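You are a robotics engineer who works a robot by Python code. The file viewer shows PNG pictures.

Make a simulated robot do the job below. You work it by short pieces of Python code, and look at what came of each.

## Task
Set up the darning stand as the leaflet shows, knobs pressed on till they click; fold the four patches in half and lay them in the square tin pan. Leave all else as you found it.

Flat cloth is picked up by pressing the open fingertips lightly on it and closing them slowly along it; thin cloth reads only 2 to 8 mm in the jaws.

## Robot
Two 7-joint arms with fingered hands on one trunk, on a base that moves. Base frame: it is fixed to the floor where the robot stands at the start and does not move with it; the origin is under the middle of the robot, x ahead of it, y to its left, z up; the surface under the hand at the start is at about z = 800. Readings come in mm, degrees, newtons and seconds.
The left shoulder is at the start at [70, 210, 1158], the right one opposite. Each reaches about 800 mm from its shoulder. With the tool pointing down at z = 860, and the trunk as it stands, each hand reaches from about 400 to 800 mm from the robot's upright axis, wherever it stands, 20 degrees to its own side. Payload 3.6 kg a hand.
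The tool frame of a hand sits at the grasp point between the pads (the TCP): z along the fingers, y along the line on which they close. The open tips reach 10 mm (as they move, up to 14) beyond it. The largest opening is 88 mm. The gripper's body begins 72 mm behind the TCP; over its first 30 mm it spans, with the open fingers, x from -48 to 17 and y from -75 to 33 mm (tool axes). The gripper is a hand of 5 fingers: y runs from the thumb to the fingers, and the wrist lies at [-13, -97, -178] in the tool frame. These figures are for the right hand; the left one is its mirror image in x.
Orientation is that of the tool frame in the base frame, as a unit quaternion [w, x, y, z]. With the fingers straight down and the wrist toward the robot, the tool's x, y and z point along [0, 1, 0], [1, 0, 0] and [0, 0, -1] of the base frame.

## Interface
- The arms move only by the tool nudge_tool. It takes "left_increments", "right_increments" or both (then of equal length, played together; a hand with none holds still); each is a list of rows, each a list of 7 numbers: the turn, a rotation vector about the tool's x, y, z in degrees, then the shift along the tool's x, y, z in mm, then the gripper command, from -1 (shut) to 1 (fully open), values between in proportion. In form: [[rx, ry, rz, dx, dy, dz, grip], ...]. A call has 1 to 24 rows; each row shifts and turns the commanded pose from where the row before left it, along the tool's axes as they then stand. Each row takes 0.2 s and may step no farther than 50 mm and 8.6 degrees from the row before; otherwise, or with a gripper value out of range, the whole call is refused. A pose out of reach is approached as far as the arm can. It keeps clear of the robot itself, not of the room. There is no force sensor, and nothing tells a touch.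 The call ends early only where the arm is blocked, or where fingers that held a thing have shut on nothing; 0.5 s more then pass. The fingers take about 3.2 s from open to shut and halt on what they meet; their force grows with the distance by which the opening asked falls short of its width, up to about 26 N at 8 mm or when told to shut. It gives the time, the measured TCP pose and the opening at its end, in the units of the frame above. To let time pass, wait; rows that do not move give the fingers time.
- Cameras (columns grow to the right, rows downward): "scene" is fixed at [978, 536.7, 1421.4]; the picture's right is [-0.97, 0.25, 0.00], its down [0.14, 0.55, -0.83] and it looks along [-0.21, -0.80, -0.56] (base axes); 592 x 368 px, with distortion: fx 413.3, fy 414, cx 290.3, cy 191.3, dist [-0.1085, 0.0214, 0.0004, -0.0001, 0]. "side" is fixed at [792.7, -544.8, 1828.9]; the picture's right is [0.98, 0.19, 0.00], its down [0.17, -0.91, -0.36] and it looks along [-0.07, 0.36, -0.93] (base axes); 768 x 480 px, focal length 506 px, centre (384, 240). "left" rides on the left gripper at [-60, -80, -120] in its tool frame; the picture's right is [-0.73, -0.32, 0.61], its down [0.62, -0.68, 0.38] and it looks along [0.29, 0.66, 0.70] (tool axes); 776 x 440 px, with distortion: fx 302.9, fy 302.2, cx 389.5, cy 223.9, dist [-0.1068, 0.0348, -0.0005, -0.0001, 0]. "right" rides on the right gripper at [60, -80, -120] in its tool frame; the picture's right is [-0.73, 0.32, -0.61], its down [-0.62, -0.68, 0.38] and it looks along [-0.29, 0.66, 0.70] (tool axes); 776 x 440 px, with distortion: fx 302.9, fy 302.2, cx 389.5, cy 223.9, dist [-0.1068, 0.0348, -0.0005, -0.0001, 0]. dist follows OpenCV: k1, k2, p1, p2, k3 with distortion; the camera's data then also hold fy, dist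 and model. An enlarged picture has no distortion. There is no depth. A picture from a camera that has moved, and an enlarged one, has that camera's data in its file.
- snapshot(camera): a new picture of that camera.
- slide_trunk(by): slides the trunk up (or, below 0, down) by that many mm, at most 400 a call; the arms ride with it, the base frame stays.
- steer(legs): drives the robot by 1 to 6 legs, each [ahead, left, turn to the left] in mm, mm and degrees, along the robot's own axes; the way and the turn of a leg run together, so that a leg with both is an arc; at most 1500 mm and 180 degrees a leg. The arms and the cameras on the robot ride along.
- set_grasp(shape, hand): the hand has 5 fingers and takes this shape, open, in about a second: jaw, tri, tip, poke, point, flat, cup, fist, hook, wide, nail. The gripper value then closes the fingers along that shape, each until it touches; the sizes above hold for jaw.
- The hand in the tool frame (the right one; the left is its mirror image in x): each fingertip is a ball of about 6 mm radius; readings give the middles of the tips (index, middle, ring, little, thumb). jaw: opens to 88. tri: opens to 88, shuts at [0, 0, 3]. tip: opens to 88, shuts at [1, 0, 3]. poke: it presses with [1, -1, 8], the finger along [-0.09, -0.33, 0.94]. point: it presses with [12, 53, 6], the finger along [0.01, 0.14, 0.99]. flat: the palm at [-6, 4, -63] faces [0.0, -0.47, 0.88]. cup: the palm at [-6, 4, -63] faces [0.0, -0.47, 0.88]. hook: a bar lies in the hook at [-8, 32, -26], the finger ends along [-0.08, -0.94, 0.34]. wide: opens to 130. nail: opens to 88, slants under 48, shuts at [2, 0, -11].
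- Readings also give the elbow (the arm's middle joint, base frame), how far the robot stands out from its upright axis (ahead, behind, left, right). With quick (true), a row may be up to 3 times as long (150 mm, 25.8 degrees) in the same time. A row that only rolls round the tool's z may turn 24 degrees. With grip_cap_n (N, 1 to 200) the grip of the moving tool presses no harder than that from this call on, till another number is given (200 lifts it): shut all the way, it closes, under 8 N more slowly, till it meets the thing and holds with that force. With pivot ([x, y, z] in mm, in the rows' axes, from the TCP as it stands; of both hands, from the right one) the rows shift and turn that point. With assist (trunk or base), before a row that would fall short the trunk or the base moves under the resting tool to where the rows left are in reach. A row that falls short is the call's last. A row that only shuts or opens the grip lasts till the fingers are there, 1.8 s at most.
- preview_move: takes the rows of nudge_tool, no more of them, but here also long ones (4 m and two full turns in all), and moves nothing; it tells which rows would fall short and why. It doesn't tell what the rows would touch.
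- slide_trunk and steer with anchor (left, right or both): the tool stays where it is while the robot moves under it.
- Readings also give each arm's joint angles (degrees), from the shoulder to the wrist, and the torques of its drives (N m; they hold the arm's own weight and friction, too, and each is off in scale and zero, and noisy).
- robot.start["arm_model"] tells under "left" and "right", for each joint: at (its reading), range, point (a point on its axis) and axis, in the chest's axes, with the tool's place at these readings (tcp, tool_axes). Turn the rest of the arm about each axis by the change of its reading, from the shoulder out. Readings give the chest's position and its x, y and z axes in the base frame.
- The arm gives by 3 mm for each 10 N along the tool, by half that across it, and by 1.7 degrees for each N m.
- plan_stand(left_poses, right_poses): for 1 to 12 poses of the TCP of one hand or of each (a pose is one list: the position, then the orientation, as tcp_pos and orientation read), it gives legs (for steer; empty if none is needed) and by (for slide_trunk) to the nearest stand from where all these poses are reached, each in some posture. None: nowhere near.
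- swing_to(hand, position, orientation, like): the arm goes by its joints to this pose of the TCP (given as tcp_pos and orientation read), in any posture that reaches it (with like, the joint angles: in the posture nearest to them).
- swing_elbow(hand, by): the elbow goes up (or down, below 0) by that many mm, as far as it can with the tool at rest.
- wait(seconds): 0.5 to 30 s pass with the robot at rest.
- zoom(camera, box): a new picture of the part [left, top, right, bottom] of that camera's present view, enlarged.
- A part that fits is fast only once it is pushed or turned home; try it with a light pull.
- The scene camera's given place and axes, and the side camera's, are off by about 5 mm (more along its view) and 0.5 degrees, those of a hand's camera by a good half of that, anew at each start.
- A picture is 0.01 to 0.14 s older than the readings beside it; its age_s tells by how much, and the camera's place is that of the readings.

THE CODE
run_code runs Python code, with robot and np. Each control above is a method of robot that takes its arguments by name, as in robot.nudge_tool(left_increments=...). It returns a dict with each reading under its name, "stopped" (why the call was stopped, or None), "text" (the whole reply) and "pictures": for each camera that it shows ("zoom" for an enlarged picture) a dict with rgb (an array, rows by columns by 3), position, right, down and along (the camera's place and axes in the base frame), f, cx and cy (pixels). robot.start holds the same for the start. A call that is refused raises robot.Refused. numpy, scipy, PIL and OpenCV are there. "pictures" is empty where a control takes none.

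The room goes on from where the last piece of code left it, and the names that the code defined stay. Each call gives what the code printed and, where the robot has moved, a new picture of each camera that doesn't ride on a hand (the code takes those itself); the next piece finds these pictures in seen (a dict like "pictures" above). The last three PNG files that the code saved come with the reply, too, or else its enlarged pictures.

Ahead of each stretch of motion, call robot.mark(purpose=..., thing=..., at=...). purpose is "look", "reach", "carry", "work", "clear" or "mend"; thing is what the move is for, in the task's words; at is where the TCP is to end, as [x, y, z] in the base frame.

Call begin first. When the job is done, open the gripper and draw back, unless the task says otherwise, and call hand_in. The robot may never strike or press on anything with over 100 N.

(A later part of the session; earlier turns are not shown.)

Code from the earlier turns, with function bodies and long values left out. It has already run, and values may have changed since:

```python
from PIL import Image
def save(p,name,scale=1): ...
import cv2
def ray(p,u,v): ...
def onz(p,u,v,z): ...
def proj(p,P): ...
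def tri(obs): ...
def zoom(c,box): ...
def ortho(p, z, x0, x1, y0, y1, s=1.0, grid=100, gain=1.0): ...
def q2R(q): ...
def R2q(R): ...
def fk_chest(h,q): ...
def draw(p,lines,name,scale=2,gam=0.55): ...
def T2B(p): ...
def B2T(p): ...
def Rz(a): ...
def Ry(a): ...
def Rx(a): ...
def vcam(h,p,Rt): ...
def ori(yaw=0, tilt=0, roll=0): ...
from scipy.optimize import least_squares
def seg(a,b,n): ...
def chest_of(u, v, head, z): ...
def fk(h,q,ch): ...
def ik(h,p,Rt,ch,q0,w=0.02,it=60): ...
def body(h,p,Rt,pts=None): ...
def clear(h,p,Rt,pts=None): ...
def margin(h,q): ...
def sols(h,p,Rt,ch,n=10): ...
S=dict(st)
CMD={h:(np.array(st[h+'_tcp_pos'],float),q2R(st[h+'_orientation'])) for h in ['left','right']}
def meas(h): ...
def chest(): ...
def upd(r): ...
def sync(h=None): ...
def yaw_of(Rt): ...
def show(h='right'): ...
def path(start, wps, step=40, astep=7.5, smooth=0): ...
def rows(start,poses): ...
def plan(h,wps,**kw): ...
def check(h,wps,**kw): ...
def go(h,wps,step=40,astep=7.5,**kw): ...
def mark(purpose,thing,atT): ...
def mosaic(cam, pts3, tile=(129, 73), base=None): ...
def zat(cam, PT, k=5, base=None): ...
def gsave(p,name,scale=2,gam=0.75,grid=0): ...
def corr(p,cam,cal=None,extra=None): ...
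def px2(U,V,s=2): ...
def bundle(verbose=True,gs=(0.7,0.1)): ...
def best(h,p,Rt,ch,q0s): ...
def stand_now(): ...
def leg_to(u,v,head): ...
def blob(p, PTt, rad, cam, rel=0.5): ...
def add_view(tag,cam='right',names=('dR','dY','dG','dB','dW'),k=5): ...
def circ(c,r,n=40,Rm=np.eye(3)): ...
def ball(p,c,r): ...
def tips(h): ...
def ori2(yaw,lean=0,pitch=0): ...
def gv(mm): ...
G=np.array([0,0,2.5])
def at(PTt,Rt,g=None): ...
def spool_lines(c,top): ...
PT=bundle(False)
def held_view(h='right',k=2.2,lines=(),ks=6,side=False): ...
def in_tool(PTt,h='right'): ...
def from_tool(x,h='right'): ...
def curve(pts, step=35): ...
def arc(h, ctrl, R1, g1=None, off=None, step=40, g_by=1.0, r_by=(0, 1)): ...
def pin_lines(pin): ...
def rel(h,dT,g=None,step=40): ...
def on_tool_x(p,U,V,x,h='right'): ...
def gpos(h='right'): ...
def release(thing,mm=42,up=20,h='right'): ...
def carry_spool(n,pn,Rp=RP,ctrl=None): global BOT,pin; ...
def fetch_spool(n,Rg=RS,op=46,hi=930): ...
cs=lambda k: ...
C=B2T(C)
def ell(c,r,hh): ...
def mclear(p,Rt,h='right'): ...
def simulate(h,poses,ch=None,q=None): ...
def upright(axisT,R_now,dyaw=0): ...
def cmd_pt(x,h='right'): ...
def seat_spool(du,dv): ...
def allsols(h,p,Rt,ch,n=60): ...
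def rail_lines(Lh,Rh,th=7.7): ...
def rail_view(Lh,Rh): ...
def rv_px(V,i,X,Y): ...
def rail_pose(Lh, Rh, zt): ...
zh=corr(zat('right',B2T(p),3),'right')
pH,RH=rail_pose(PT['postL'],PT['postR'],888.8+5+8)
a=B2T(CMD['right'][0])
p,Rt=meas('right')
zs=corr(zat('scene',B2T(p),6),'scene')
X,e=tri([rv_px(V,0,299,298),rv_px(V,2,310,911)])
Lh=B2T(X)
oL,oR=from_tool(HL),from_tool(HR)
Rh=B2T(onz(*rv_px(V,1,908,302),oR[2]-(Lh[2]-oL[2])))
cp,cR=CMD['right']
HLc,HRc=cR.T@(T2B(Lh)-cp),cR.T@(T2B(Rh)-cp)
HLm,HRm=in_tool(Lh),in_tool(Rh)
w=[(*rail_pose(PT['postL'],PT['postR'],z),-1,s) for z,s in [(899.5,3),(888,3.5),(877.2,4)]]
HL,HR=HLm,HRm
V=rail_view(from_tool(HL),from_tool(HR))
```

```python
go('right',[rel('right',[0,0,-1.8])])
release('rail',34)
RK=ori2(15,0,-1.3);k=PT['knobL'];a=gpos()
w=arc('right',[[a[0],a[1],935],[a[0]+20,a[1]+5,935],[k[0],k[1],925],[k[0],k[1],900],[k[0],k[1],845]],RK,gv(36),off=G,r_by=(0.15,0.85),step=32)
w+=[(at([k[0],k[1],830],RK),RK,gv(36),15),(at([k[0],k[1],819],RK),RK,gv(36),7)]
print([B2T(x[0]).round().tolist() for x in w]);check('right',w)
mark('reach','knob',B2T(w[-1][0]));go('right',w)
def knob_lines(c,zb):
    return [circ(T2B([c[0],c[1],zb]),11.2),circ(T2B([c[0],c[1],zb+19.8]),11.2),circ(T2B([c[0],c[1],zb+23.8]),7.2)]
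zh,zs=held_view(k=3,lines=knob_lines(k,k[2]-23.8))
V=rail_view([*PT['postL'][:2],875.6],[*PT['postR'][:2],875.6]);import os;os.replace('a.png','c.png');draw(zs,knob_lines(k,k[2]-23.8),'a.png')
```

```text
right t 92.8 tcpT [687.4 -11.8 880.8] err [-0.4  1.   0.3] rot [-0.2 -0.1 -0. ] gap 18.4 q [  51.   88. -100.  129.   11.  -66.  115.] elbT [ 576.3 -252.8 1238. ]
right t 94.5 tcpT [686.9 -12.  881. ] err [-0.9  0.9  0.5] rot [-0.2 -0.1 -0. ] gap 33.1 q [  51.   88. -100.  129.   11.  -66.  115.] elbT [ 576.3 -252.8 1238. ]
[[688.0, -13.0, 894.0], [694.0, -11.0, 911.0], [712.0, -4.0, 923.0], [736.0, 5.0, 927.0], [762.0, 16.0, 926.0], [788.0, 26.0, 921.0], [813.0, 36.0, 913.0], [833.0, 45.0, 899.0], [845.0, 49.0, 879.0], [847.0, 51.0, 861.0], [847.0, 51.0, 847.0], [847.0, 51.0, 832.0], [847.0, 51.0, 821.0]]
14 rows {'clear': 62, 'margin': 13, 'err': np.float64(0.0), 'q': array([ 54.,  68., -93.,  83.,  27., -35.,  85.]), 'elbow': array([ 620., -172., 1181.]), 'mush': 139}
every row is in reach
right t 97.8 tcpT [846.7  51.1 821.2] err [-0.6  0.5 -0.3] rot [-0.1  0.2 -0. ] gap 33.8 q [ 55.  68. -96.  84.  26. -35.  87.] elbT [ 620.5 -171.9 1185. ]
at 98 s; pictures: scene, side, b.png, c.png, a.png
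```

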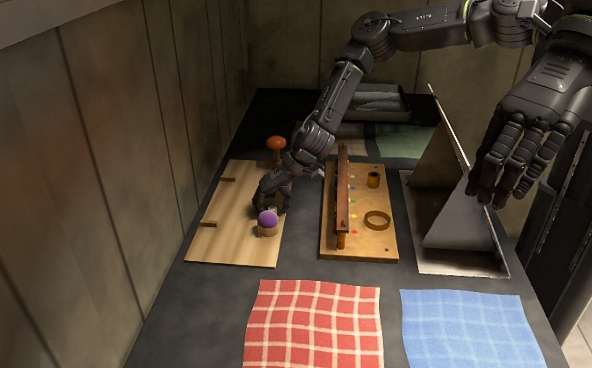

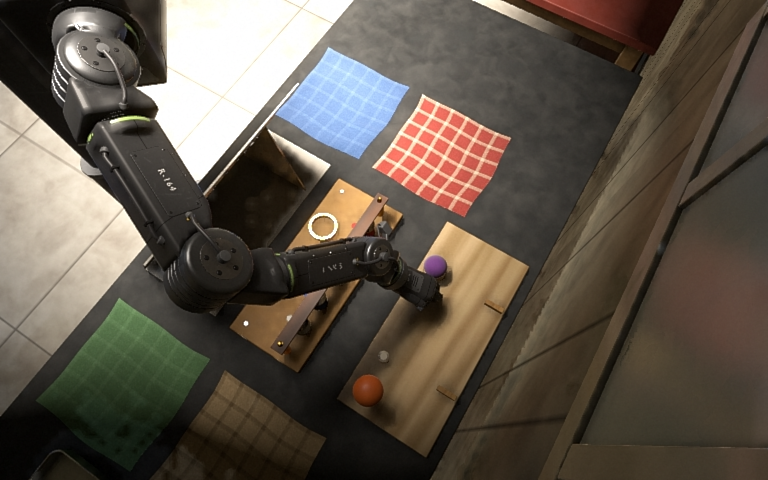

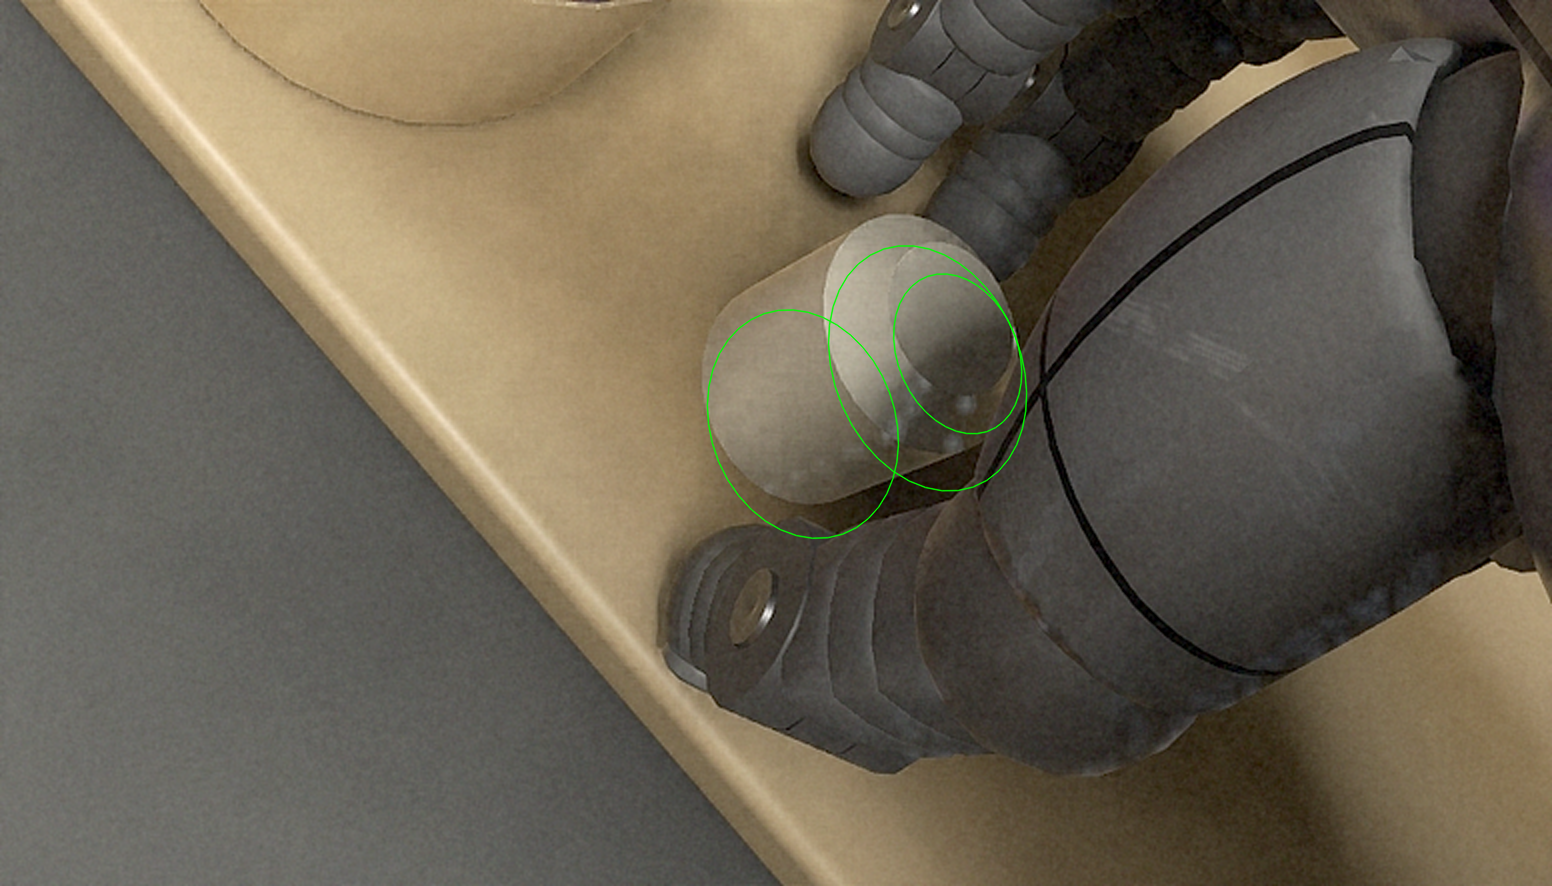

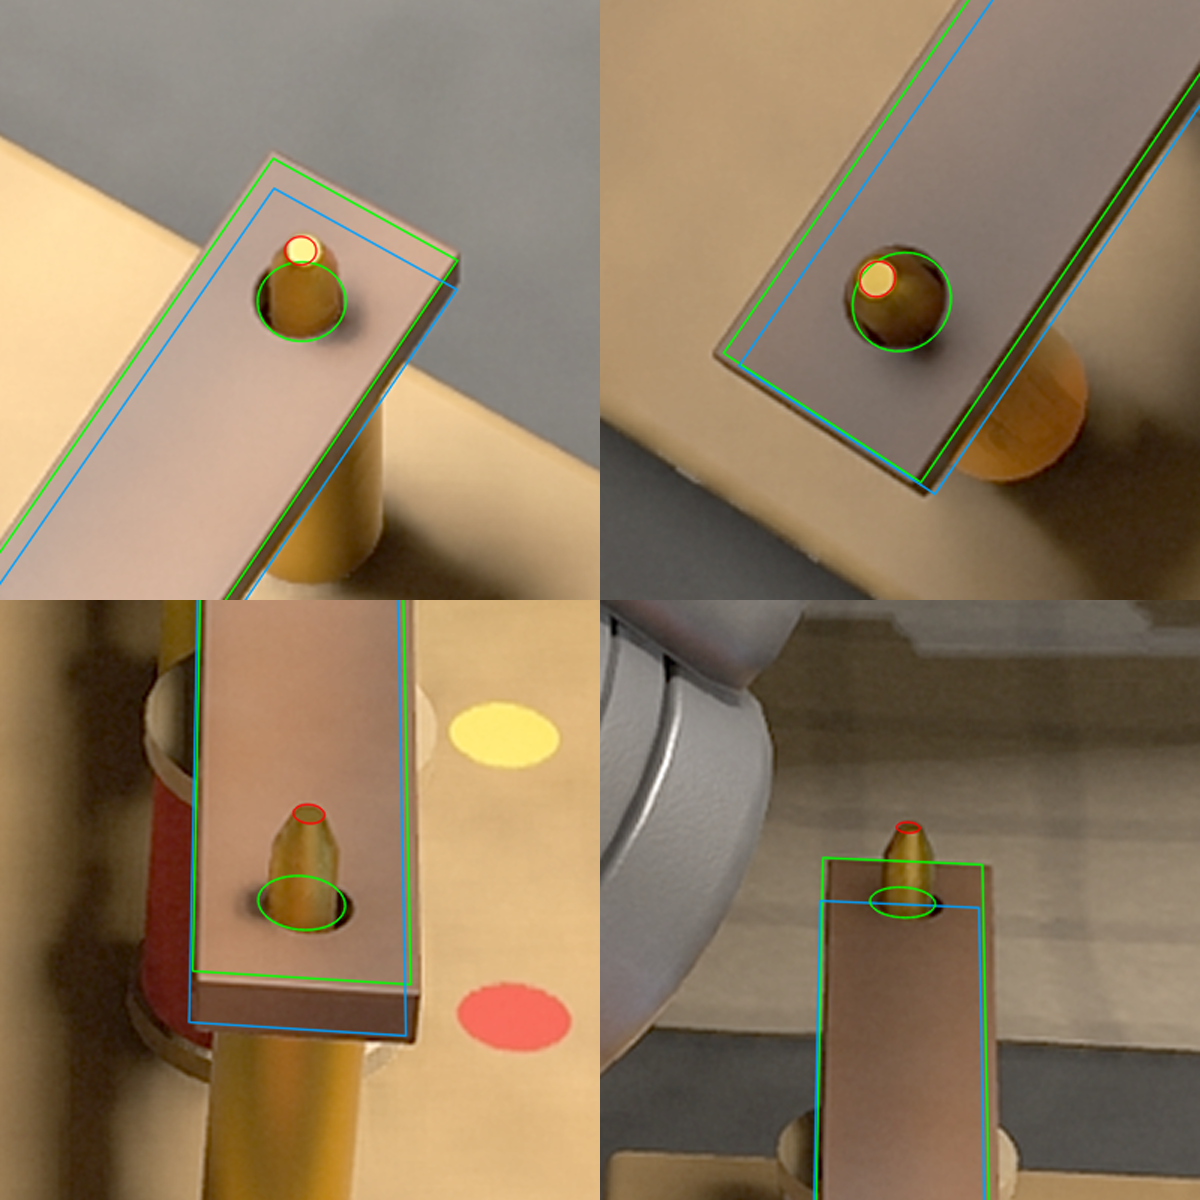

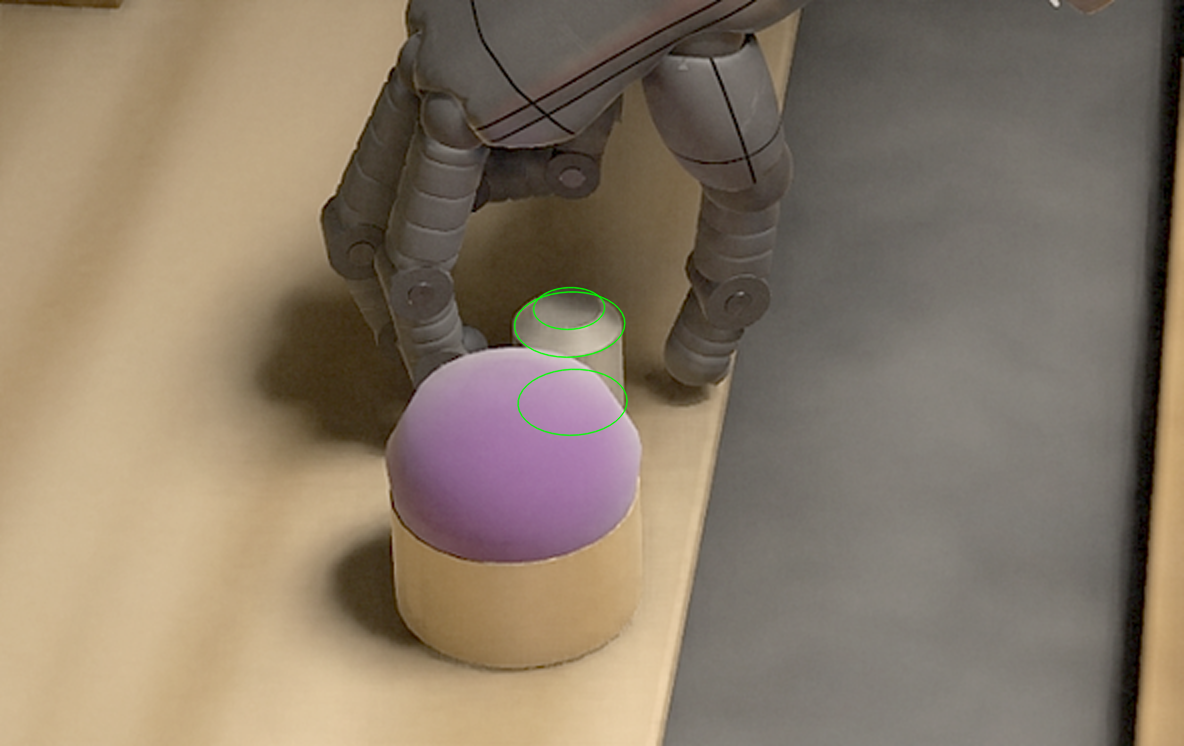

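```python
def shifted(p,d):
    q=dict(p);q['position']=p['position']+T2B(d);return q
def f(x):
    c=shifted(zh,x[:3]);X=x[3:6]
    return np.r_[proj(c,T2B(k))-px2(951,321),proj(c,X)-px2(753,607),proj(zs,X)-px2(738,298),x[:3]/3]
r=least_squares(f,np.r_[0,0,0,meas('right')[0]]);print('hand offset',r.x[:3],r.fun,'thumb disc in tool',in_tool(B2T(r.x[3:6])-r.x[:3]))
Hc=robot.snapshot(camera='right')['pictures']['right']
ls=[(circ(T2B([C[0],C[1],805.7]),23),(0,255,0))]+knob_lines(k,k[2]-23.8)+knob_lines(PT['knobR'],805.7)
z=corr(zoom('right',[0,0,600,440]),'right');draw(shifted(z,r.x[:3]),ls,'a.png')
```

```text
hand offset [ 1.  -3.2 -2.8] [-0.4  0.2  0.3 -0.1  0.7  0.7  0.3 -1.1 -0.9] thumb disc in tool [ 11.5 -33.  -15.7]
at 98 s; pictures: a.png
```

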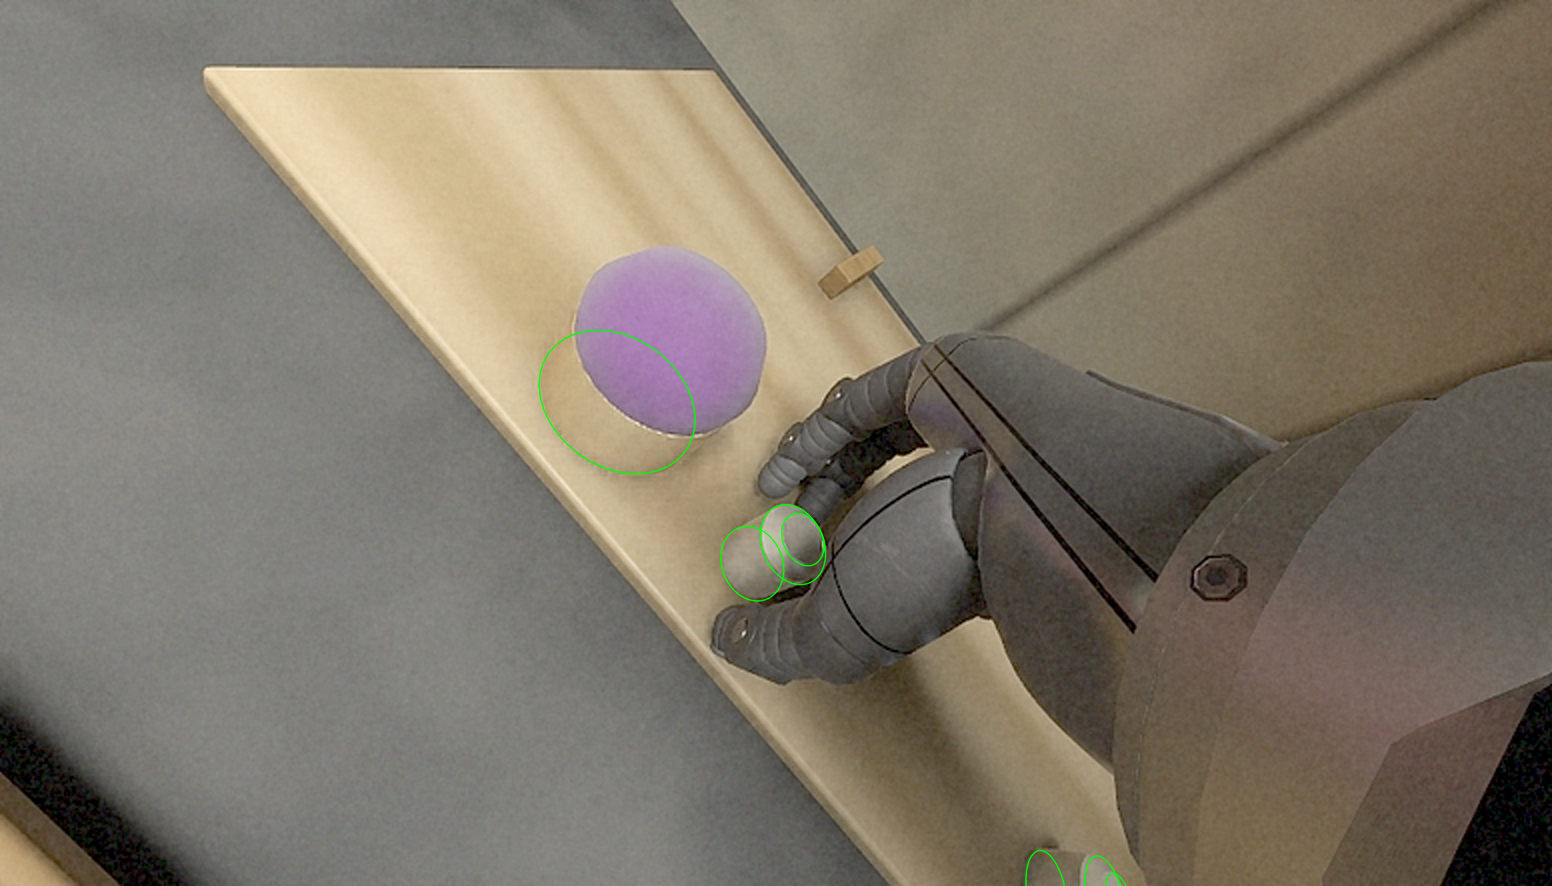

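```python
go('right',[rel('right',[0,2,0.8],gv(32)),rel('right',[0,2,0.8],-1)],grip_cap_n=16);print(S['right_fingertips'])
zh,zs=held_view(k=3,lines=knob_lines(k,k[2]-23.8))
```

```text
right t 99.5 tcpT [846.8  53.  822. ] err [-0.6  0.3 -0.3] rot [-0.1  0.2 -0. ] gap 13.7 q [ 55.  68. -96.  84.  26. -35.  87.] elbT [ 620.5 -171.9 1185. ]
[[8.1, 10.1, 2.8], [-8.0, 14.7, 2.8], [-21.7, -5.4, -51.5], [-30.5, -6.7, -56.8], [0.5, -13.6, 2.3]]
at 100 s; pictures: scene, side, b.png, a.png
```

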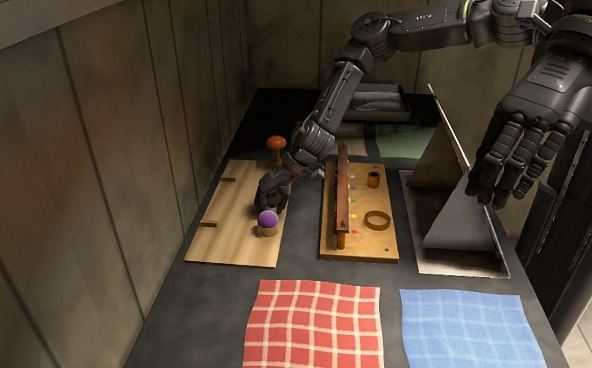

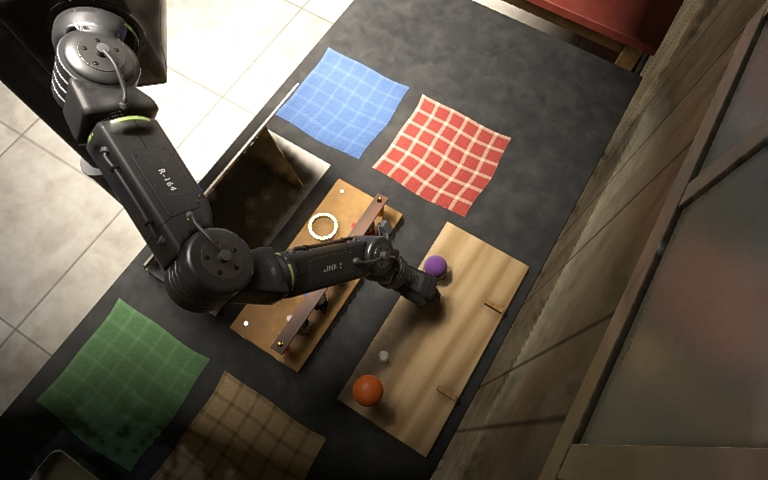

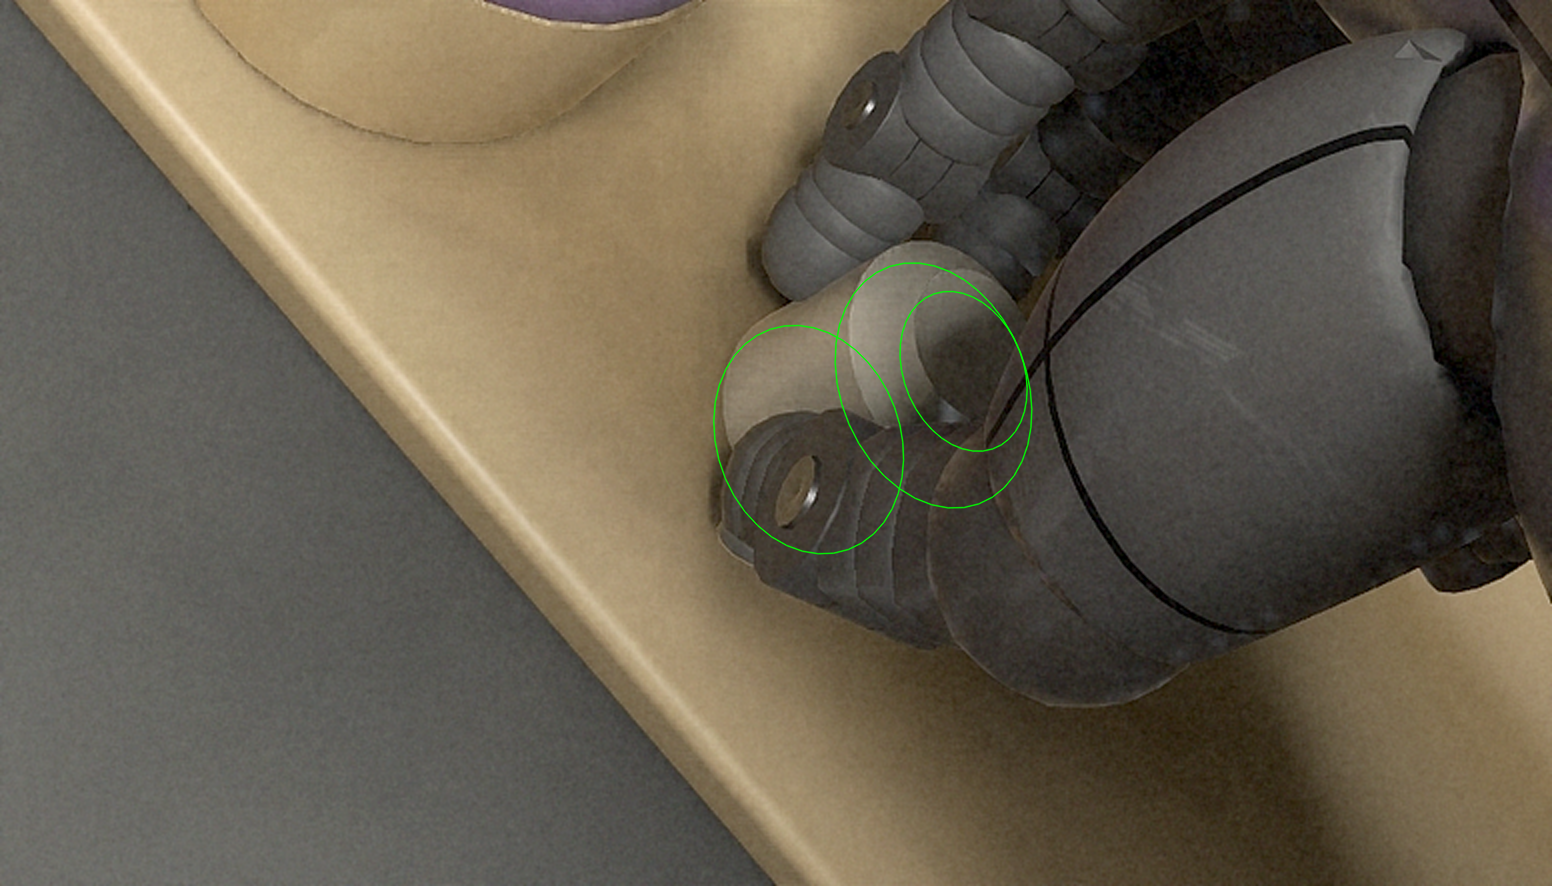

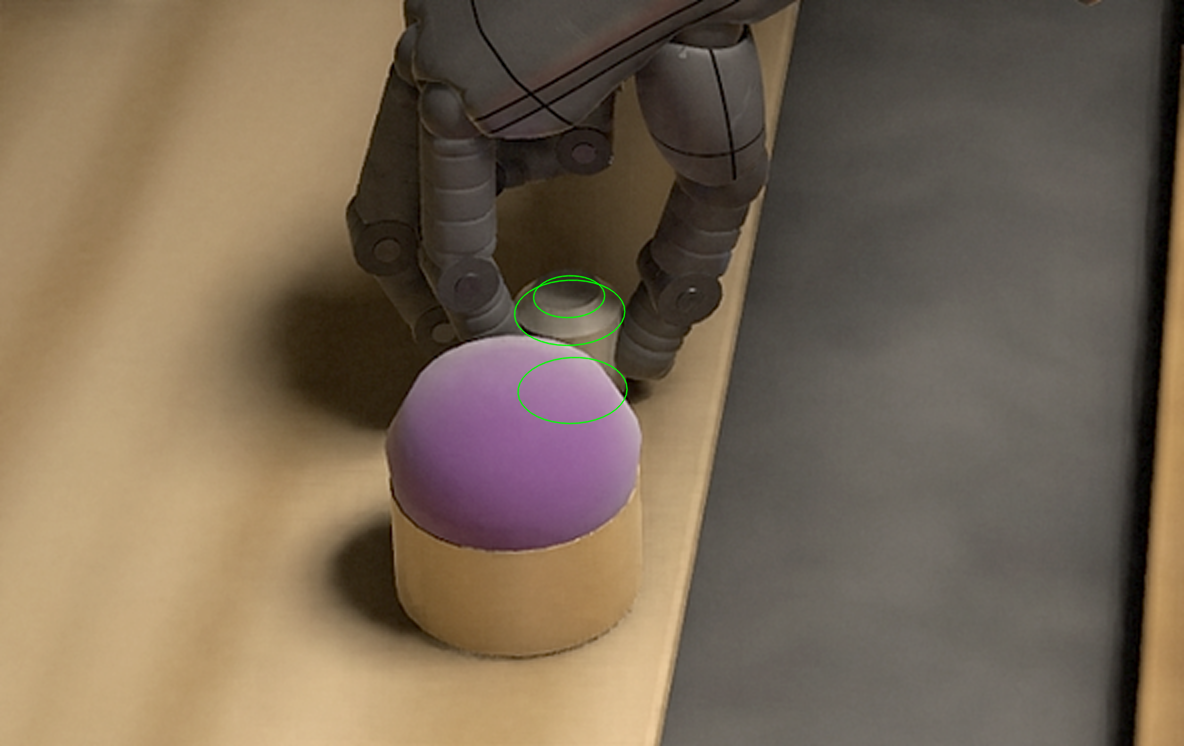

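```python
BOT=in_tool([k[0],k[1]-0.8,k[2]-23.8]);print(BOT)
pin=PT['postL'];Rp=ori2(35,0,-1.3)
w=arc('right',[[k[0],k[1],905],[k[0]-20,k[1]+10,925],[pin[0]+10,pin[1]-5,925],[pin[0],pin[1],915],[pin[0],pin[1],pin[2]+4]],Rp,off=BOT,r_by=(0.2,0.9),step=34)
print([B2T(x[0]+x[1]@BOT).round().tolist() for x in w]);check('right',w)
mark('carry','knob',B2T(at([pin[0],pin[1],875],Rp,BOT)));go('right',w);print(S['right_fingertips'])
b=from_tool(BOT);print(b-pin)
def post_lines(pin): return [(circ(T2B(pin),1.8),(255,0,0)),(circ(T2B([pin[0],pin[1],875.2]),4),(255,0,0))]
zh,zs=held_view(k=3,lines=knob_lines(pin,b[2])+post_lines(pin))
zd=corr(zat('side',pin,6),'side');draw(zd,knob_lines(pin,b[2])+post_lines(pin),'c.png')
```

```text
[-3.2 -0.5 16.5]
[[848.0, 50.0, 821.0], [846.0, 51.0, 842.0], [840.0, 55.0, 867.0], [824.0, 65.0, 890.0], [801.0, 81.0, 905.0], [775.0, 99.0, 913.0], [750.0, 118.0, 917.0], [725.0, 135.0, 917.0], [704.0, 150.0, 914.0], [687.0, 161.0, 906.0], [683.0, 164.0, 893.0]]
11 rows {'clear': 79, 'margin': 21, 'err': np.float64(0.0), 'q': array([ 62.,  69., -96., 122.,  22., -58.,  84.]), 'elbow': array([ 626., -170., 1200.]), 'mush': 147}
every row is in reach
right t 102.3 tcpT [680.4 167.2 909.8] err [-0.7  0.5  0.4] rot [ 0.  -0.3  0.2] gap 12.2 q [ 61.  69. -95. 123.  21. -59.  84.] elbT [ 624.6 -171.4 1199. ]
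[[7.3, 8.8, 3.2], [-8.0, 14.7, 2.8], [-20.3, -3.9, -55.8], [-30.9, -3.7, -59.9], [-1.0, -12.4, 1.9]]
[-0.6  0.5  4.4]
at 102 s; pictures: scene, side, b.png, a.png, c.png
```

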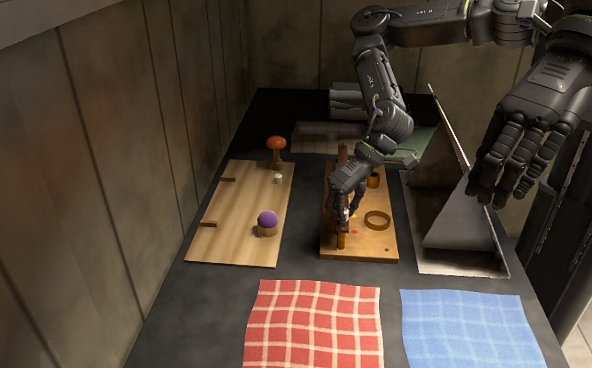

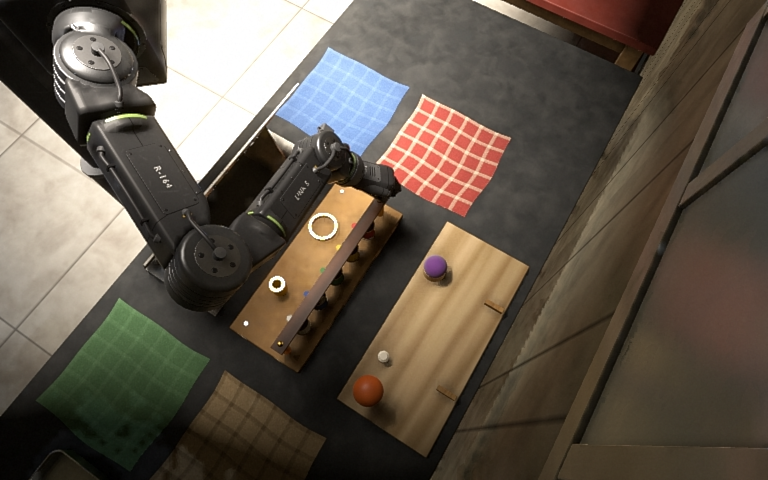

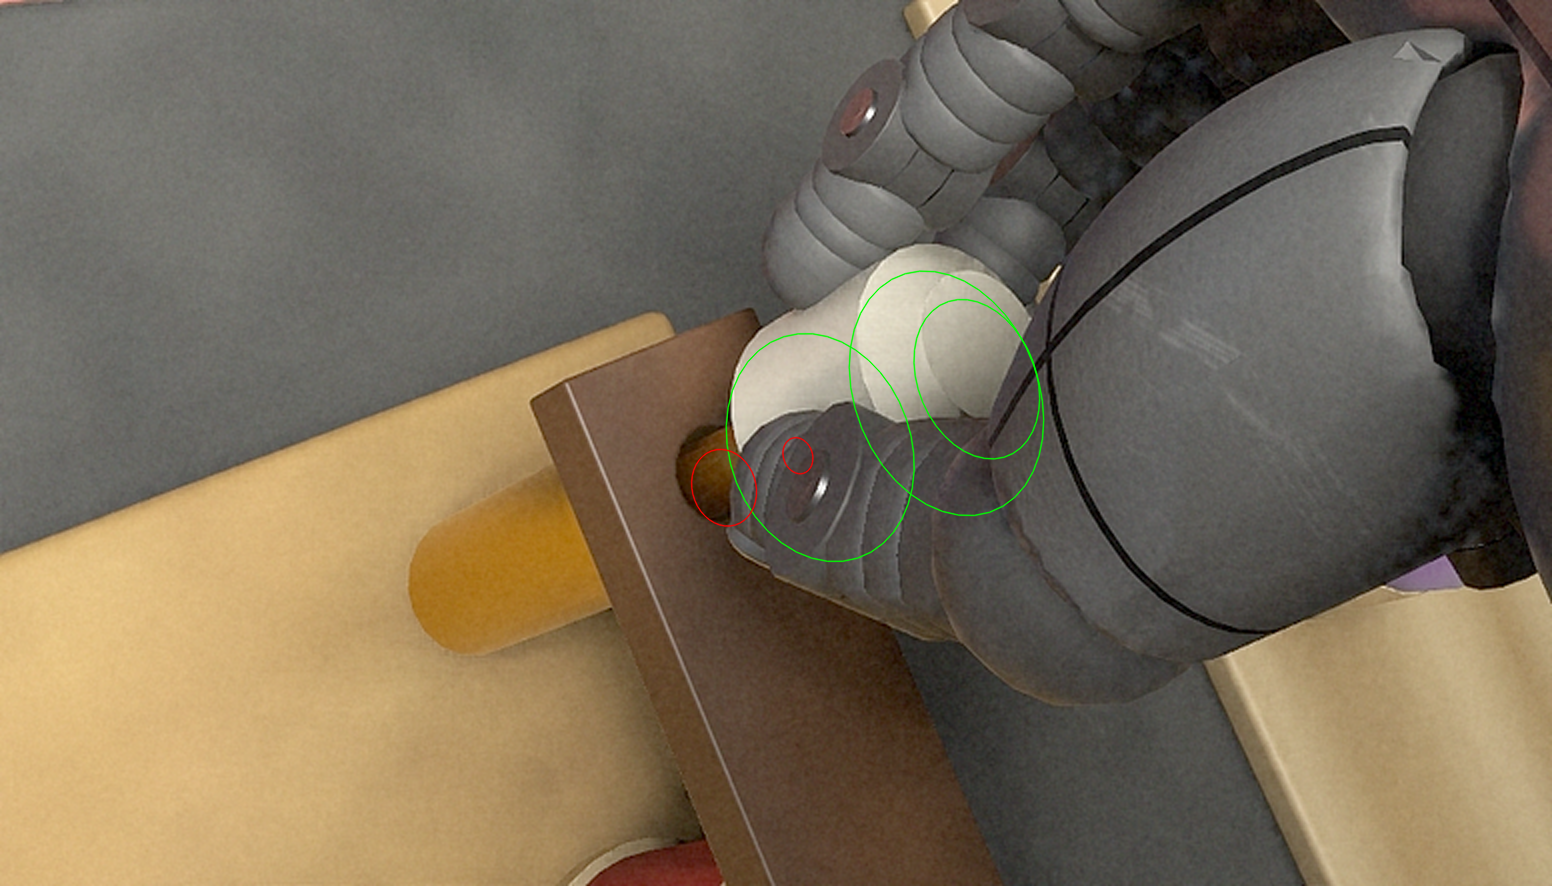

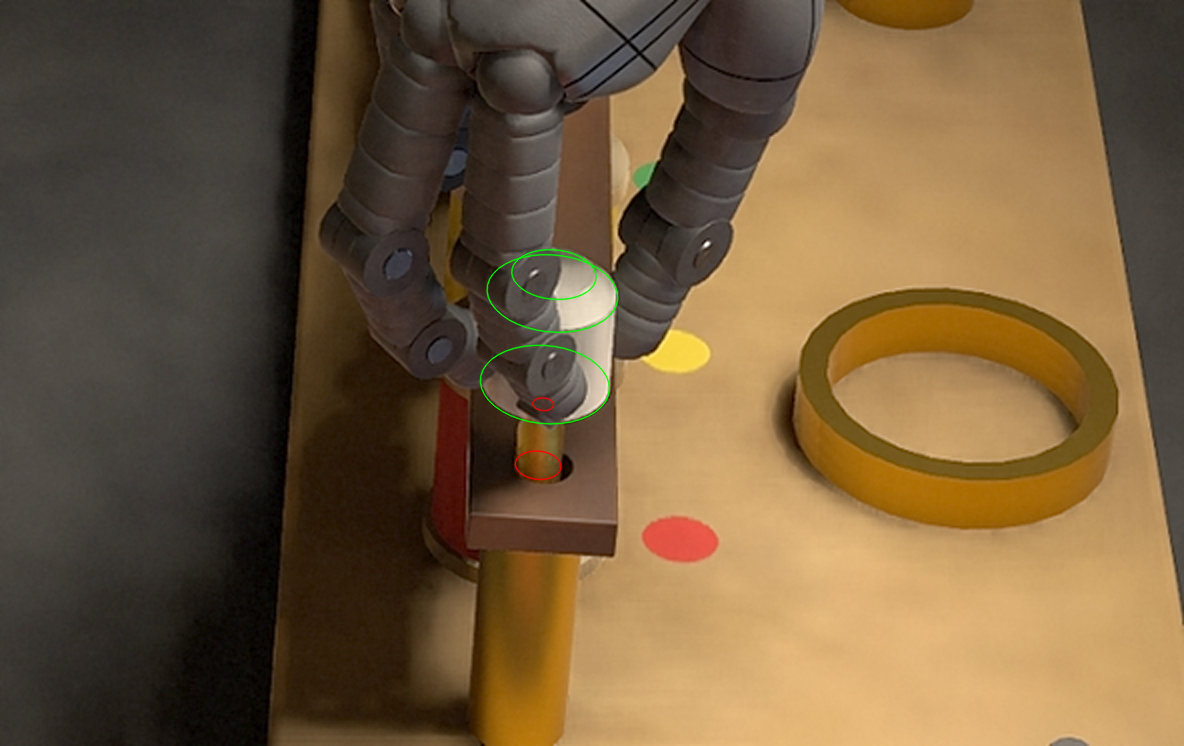

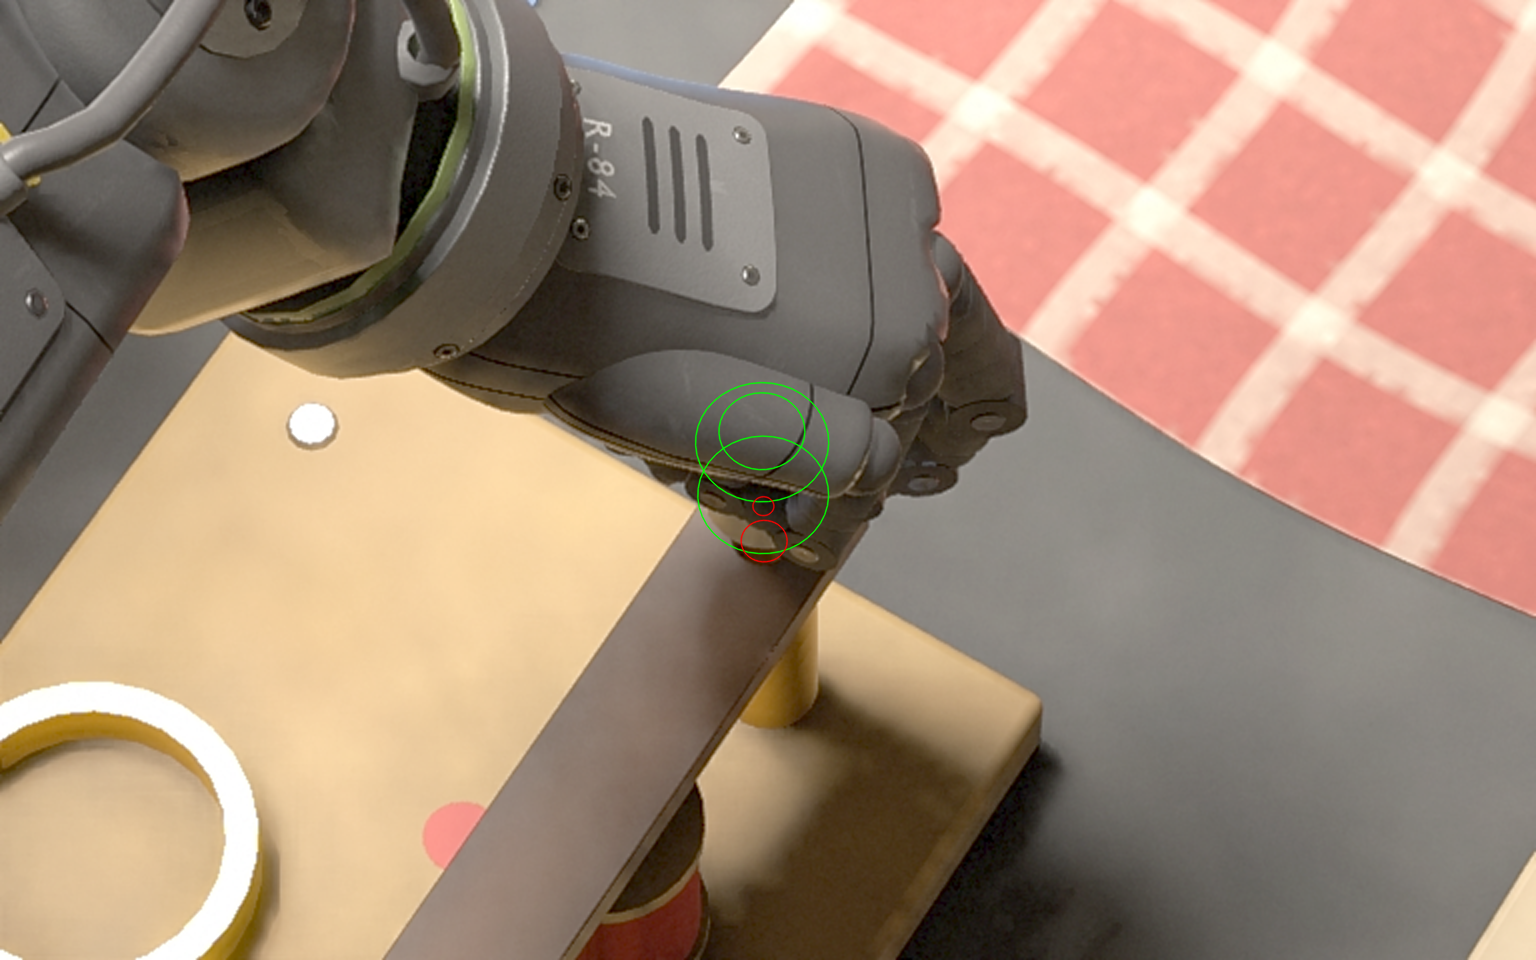

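```python
def tq(): return np.array(S['right_joint torques'])
def fz_est(t0,t1,h='right'):
    p,Rr,pts,axs=fk(h,S[h+'_joint angles'],chest());J=np.cross(axs,p-pts)/1000
    return B2T(np.linalg.lstsq(J[:5],-(t1-t0)[:5],rcond=None)[0])
t0=tq()
mark('work','knob',B2T(at([pin[0],pin[1],875],Rp,BOT)))
dz=cmd_pt(BOT)[2]-875.2
go('right',[rel('right',[0.2,-0.4,-3],step=3),rel('right',[0.2,-0.4,-dz],step=3)]);print(S['right_fingertips'],fz_est(t0,tq()))
b=from_tool(BOT);print(b)
zh,zs=held_view(k=3,lines=knob_lines(pin,875.2))
```

```text
right t 104.7 tcpT [680.5 167.  892.3] err [-0.7  0.8  0.6] rot [ 0.  -0.3  0.2] gap 11.9 q [ 60.  68. -97. 120.  18. -57.  86.] elbT [ 625.9 -166.6 1194. ]
[[7.3, 8.8, 3.2], [-8.0, 14.7, 2.8], [-20.3, -3.9, -55.8], [-30.9, -3.7, -59.9], [-1.0, -12.4, 1.9]] [-0.   2.9  1.3]
[682.3 164.4 875.8]
at 105 s; pictures: scene, side, b.png, a.png
```

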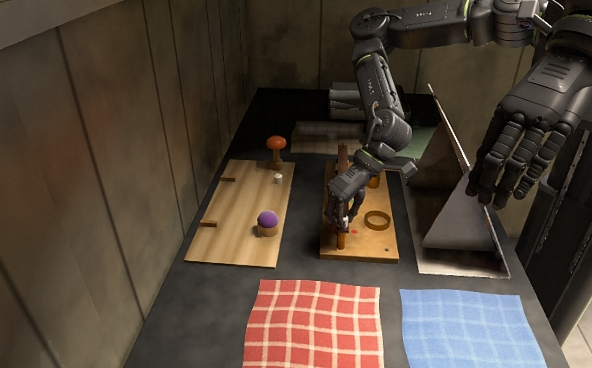

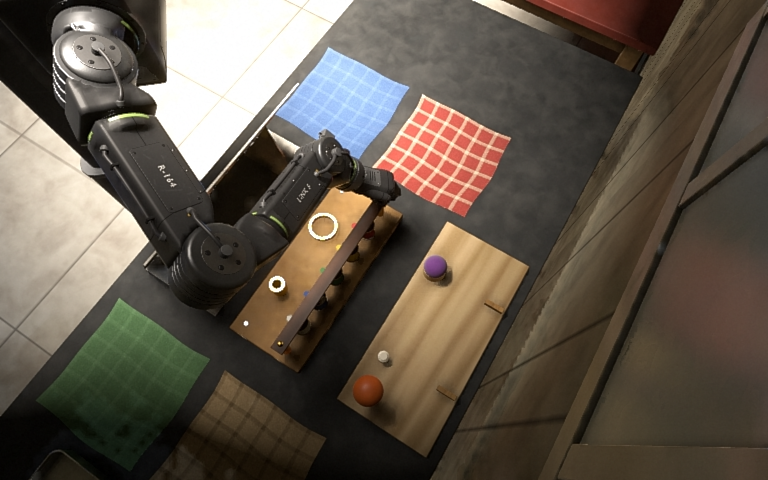

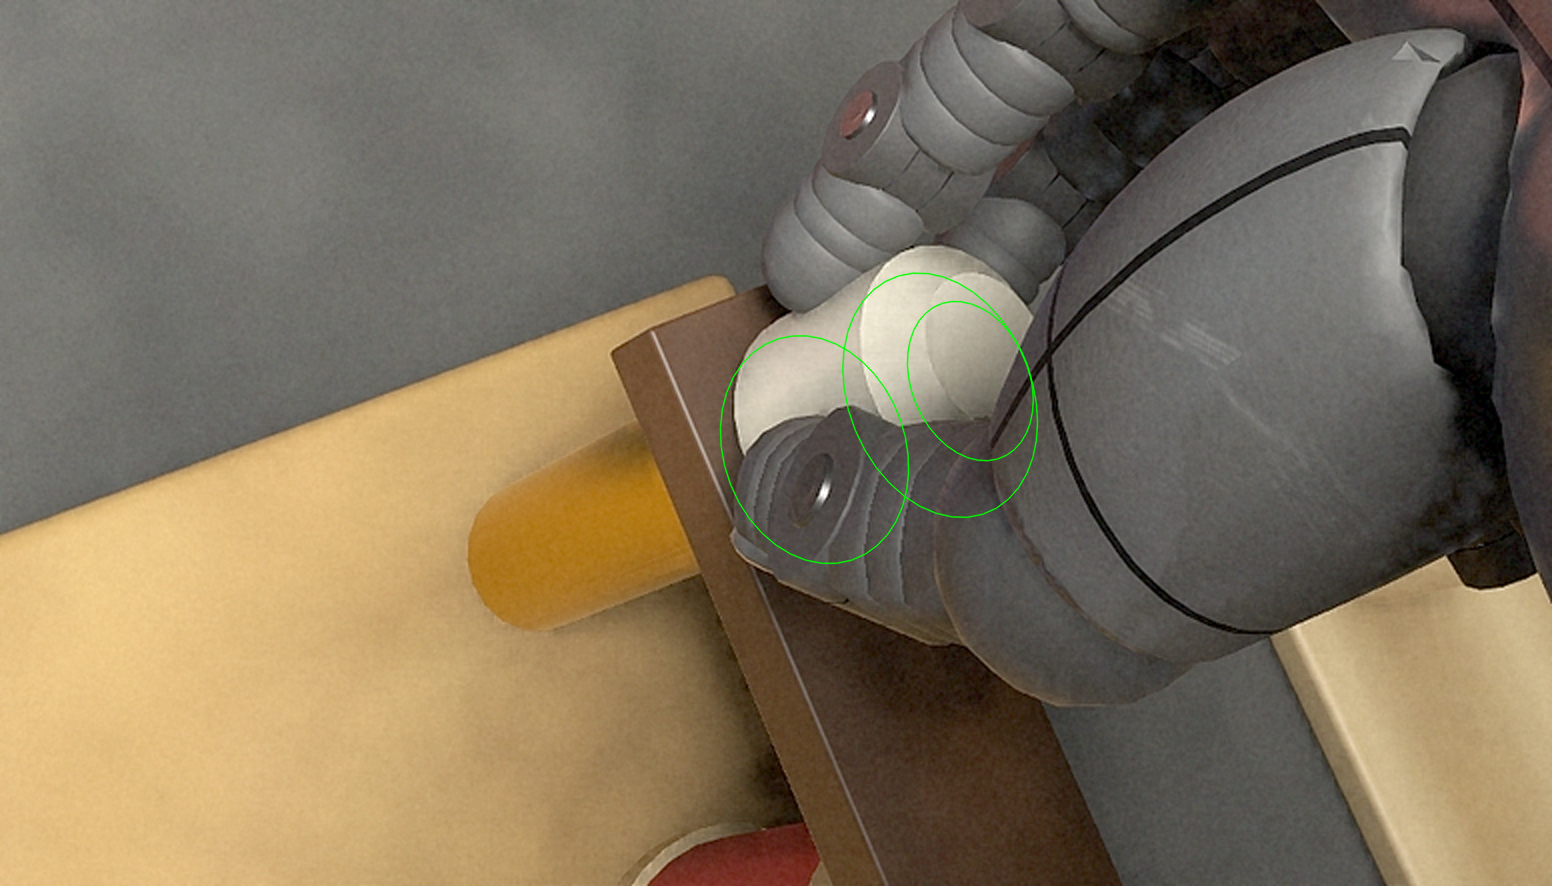

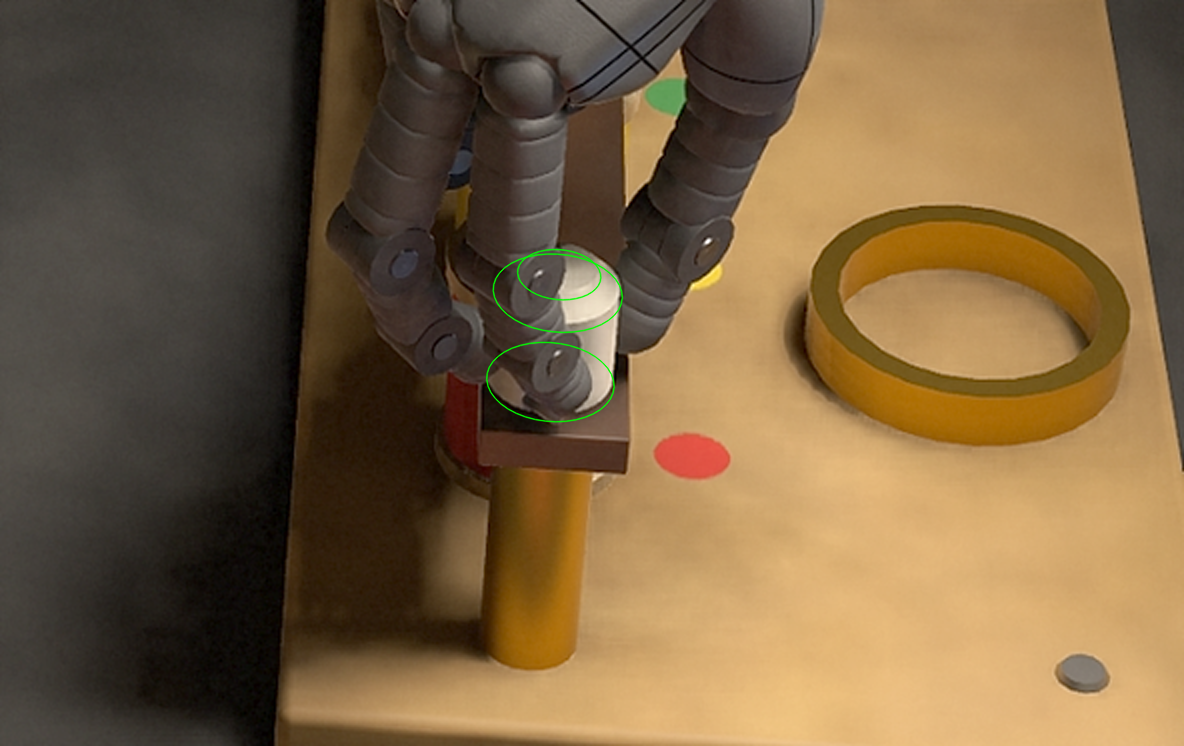

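```python
def knob_zoom(pin,name='a.png',zb=875.2):
    z=corr(zat('scene',[pin[0],pin[1],885],6),'scene');draw(z,[],'tmp.png',scale=2,gam=.7)
    im=np.array(Image.open('tmp.png'));os.remove('tmp.png');c=((proj(z,T2B([pin[0],pin[1],885]))+.5)*2).astype(int)
    cr=cv2.resize(im[c[1]-130:c[1]+130,c[0]-130:c[0]+130],None,fx=3,fy=3,interpolation=cv2.INTER_CUBIC);c2=cr.copy()
    for ln in knob_lines(pin,zb):
        uv=((proj(z,ln)+.5)*2-(c-130))*3-.5;cv2.polylines(c2,[np.round(uv*16).astype(np.int32)],False,(0,255,0),1,cv2.LINE_AA,4)
    Image.fromarray(np.hstack([cr,c2])).save(name);return z
go('right',[rel('right',[0,0,-5.5],step=1.5)]);print(S['right_fingertips'],fz_est(t0,tq()),from_tool(BOT))
zh,zs=held_view(k=3,lines=knob_lines(pin,875.2));knob_zoom(pin)
```

```text
right t 105.7 tcpT [680.3 167.4 890.6] err [-0.9  1.1  4.4] rot [ 0.2 -0.4  0.2] gap 12.2 q [ 60.  67. -97. 120.  18. -57.  86.] elbT [ 625.6 -165.6 1193. ]
[[6.7, 8.2, 3.6], [-8.0, 14.7, 2.8], [-20.3, -3.9, -55.8], [-30.9, -3.7, -59.9], [-1.0, -12.4, 1.9]] [-0.3  0.6 10.5] [682.1 164.8 874.1]
at 106 s; pictures: scene, side, b.png, a.png
```

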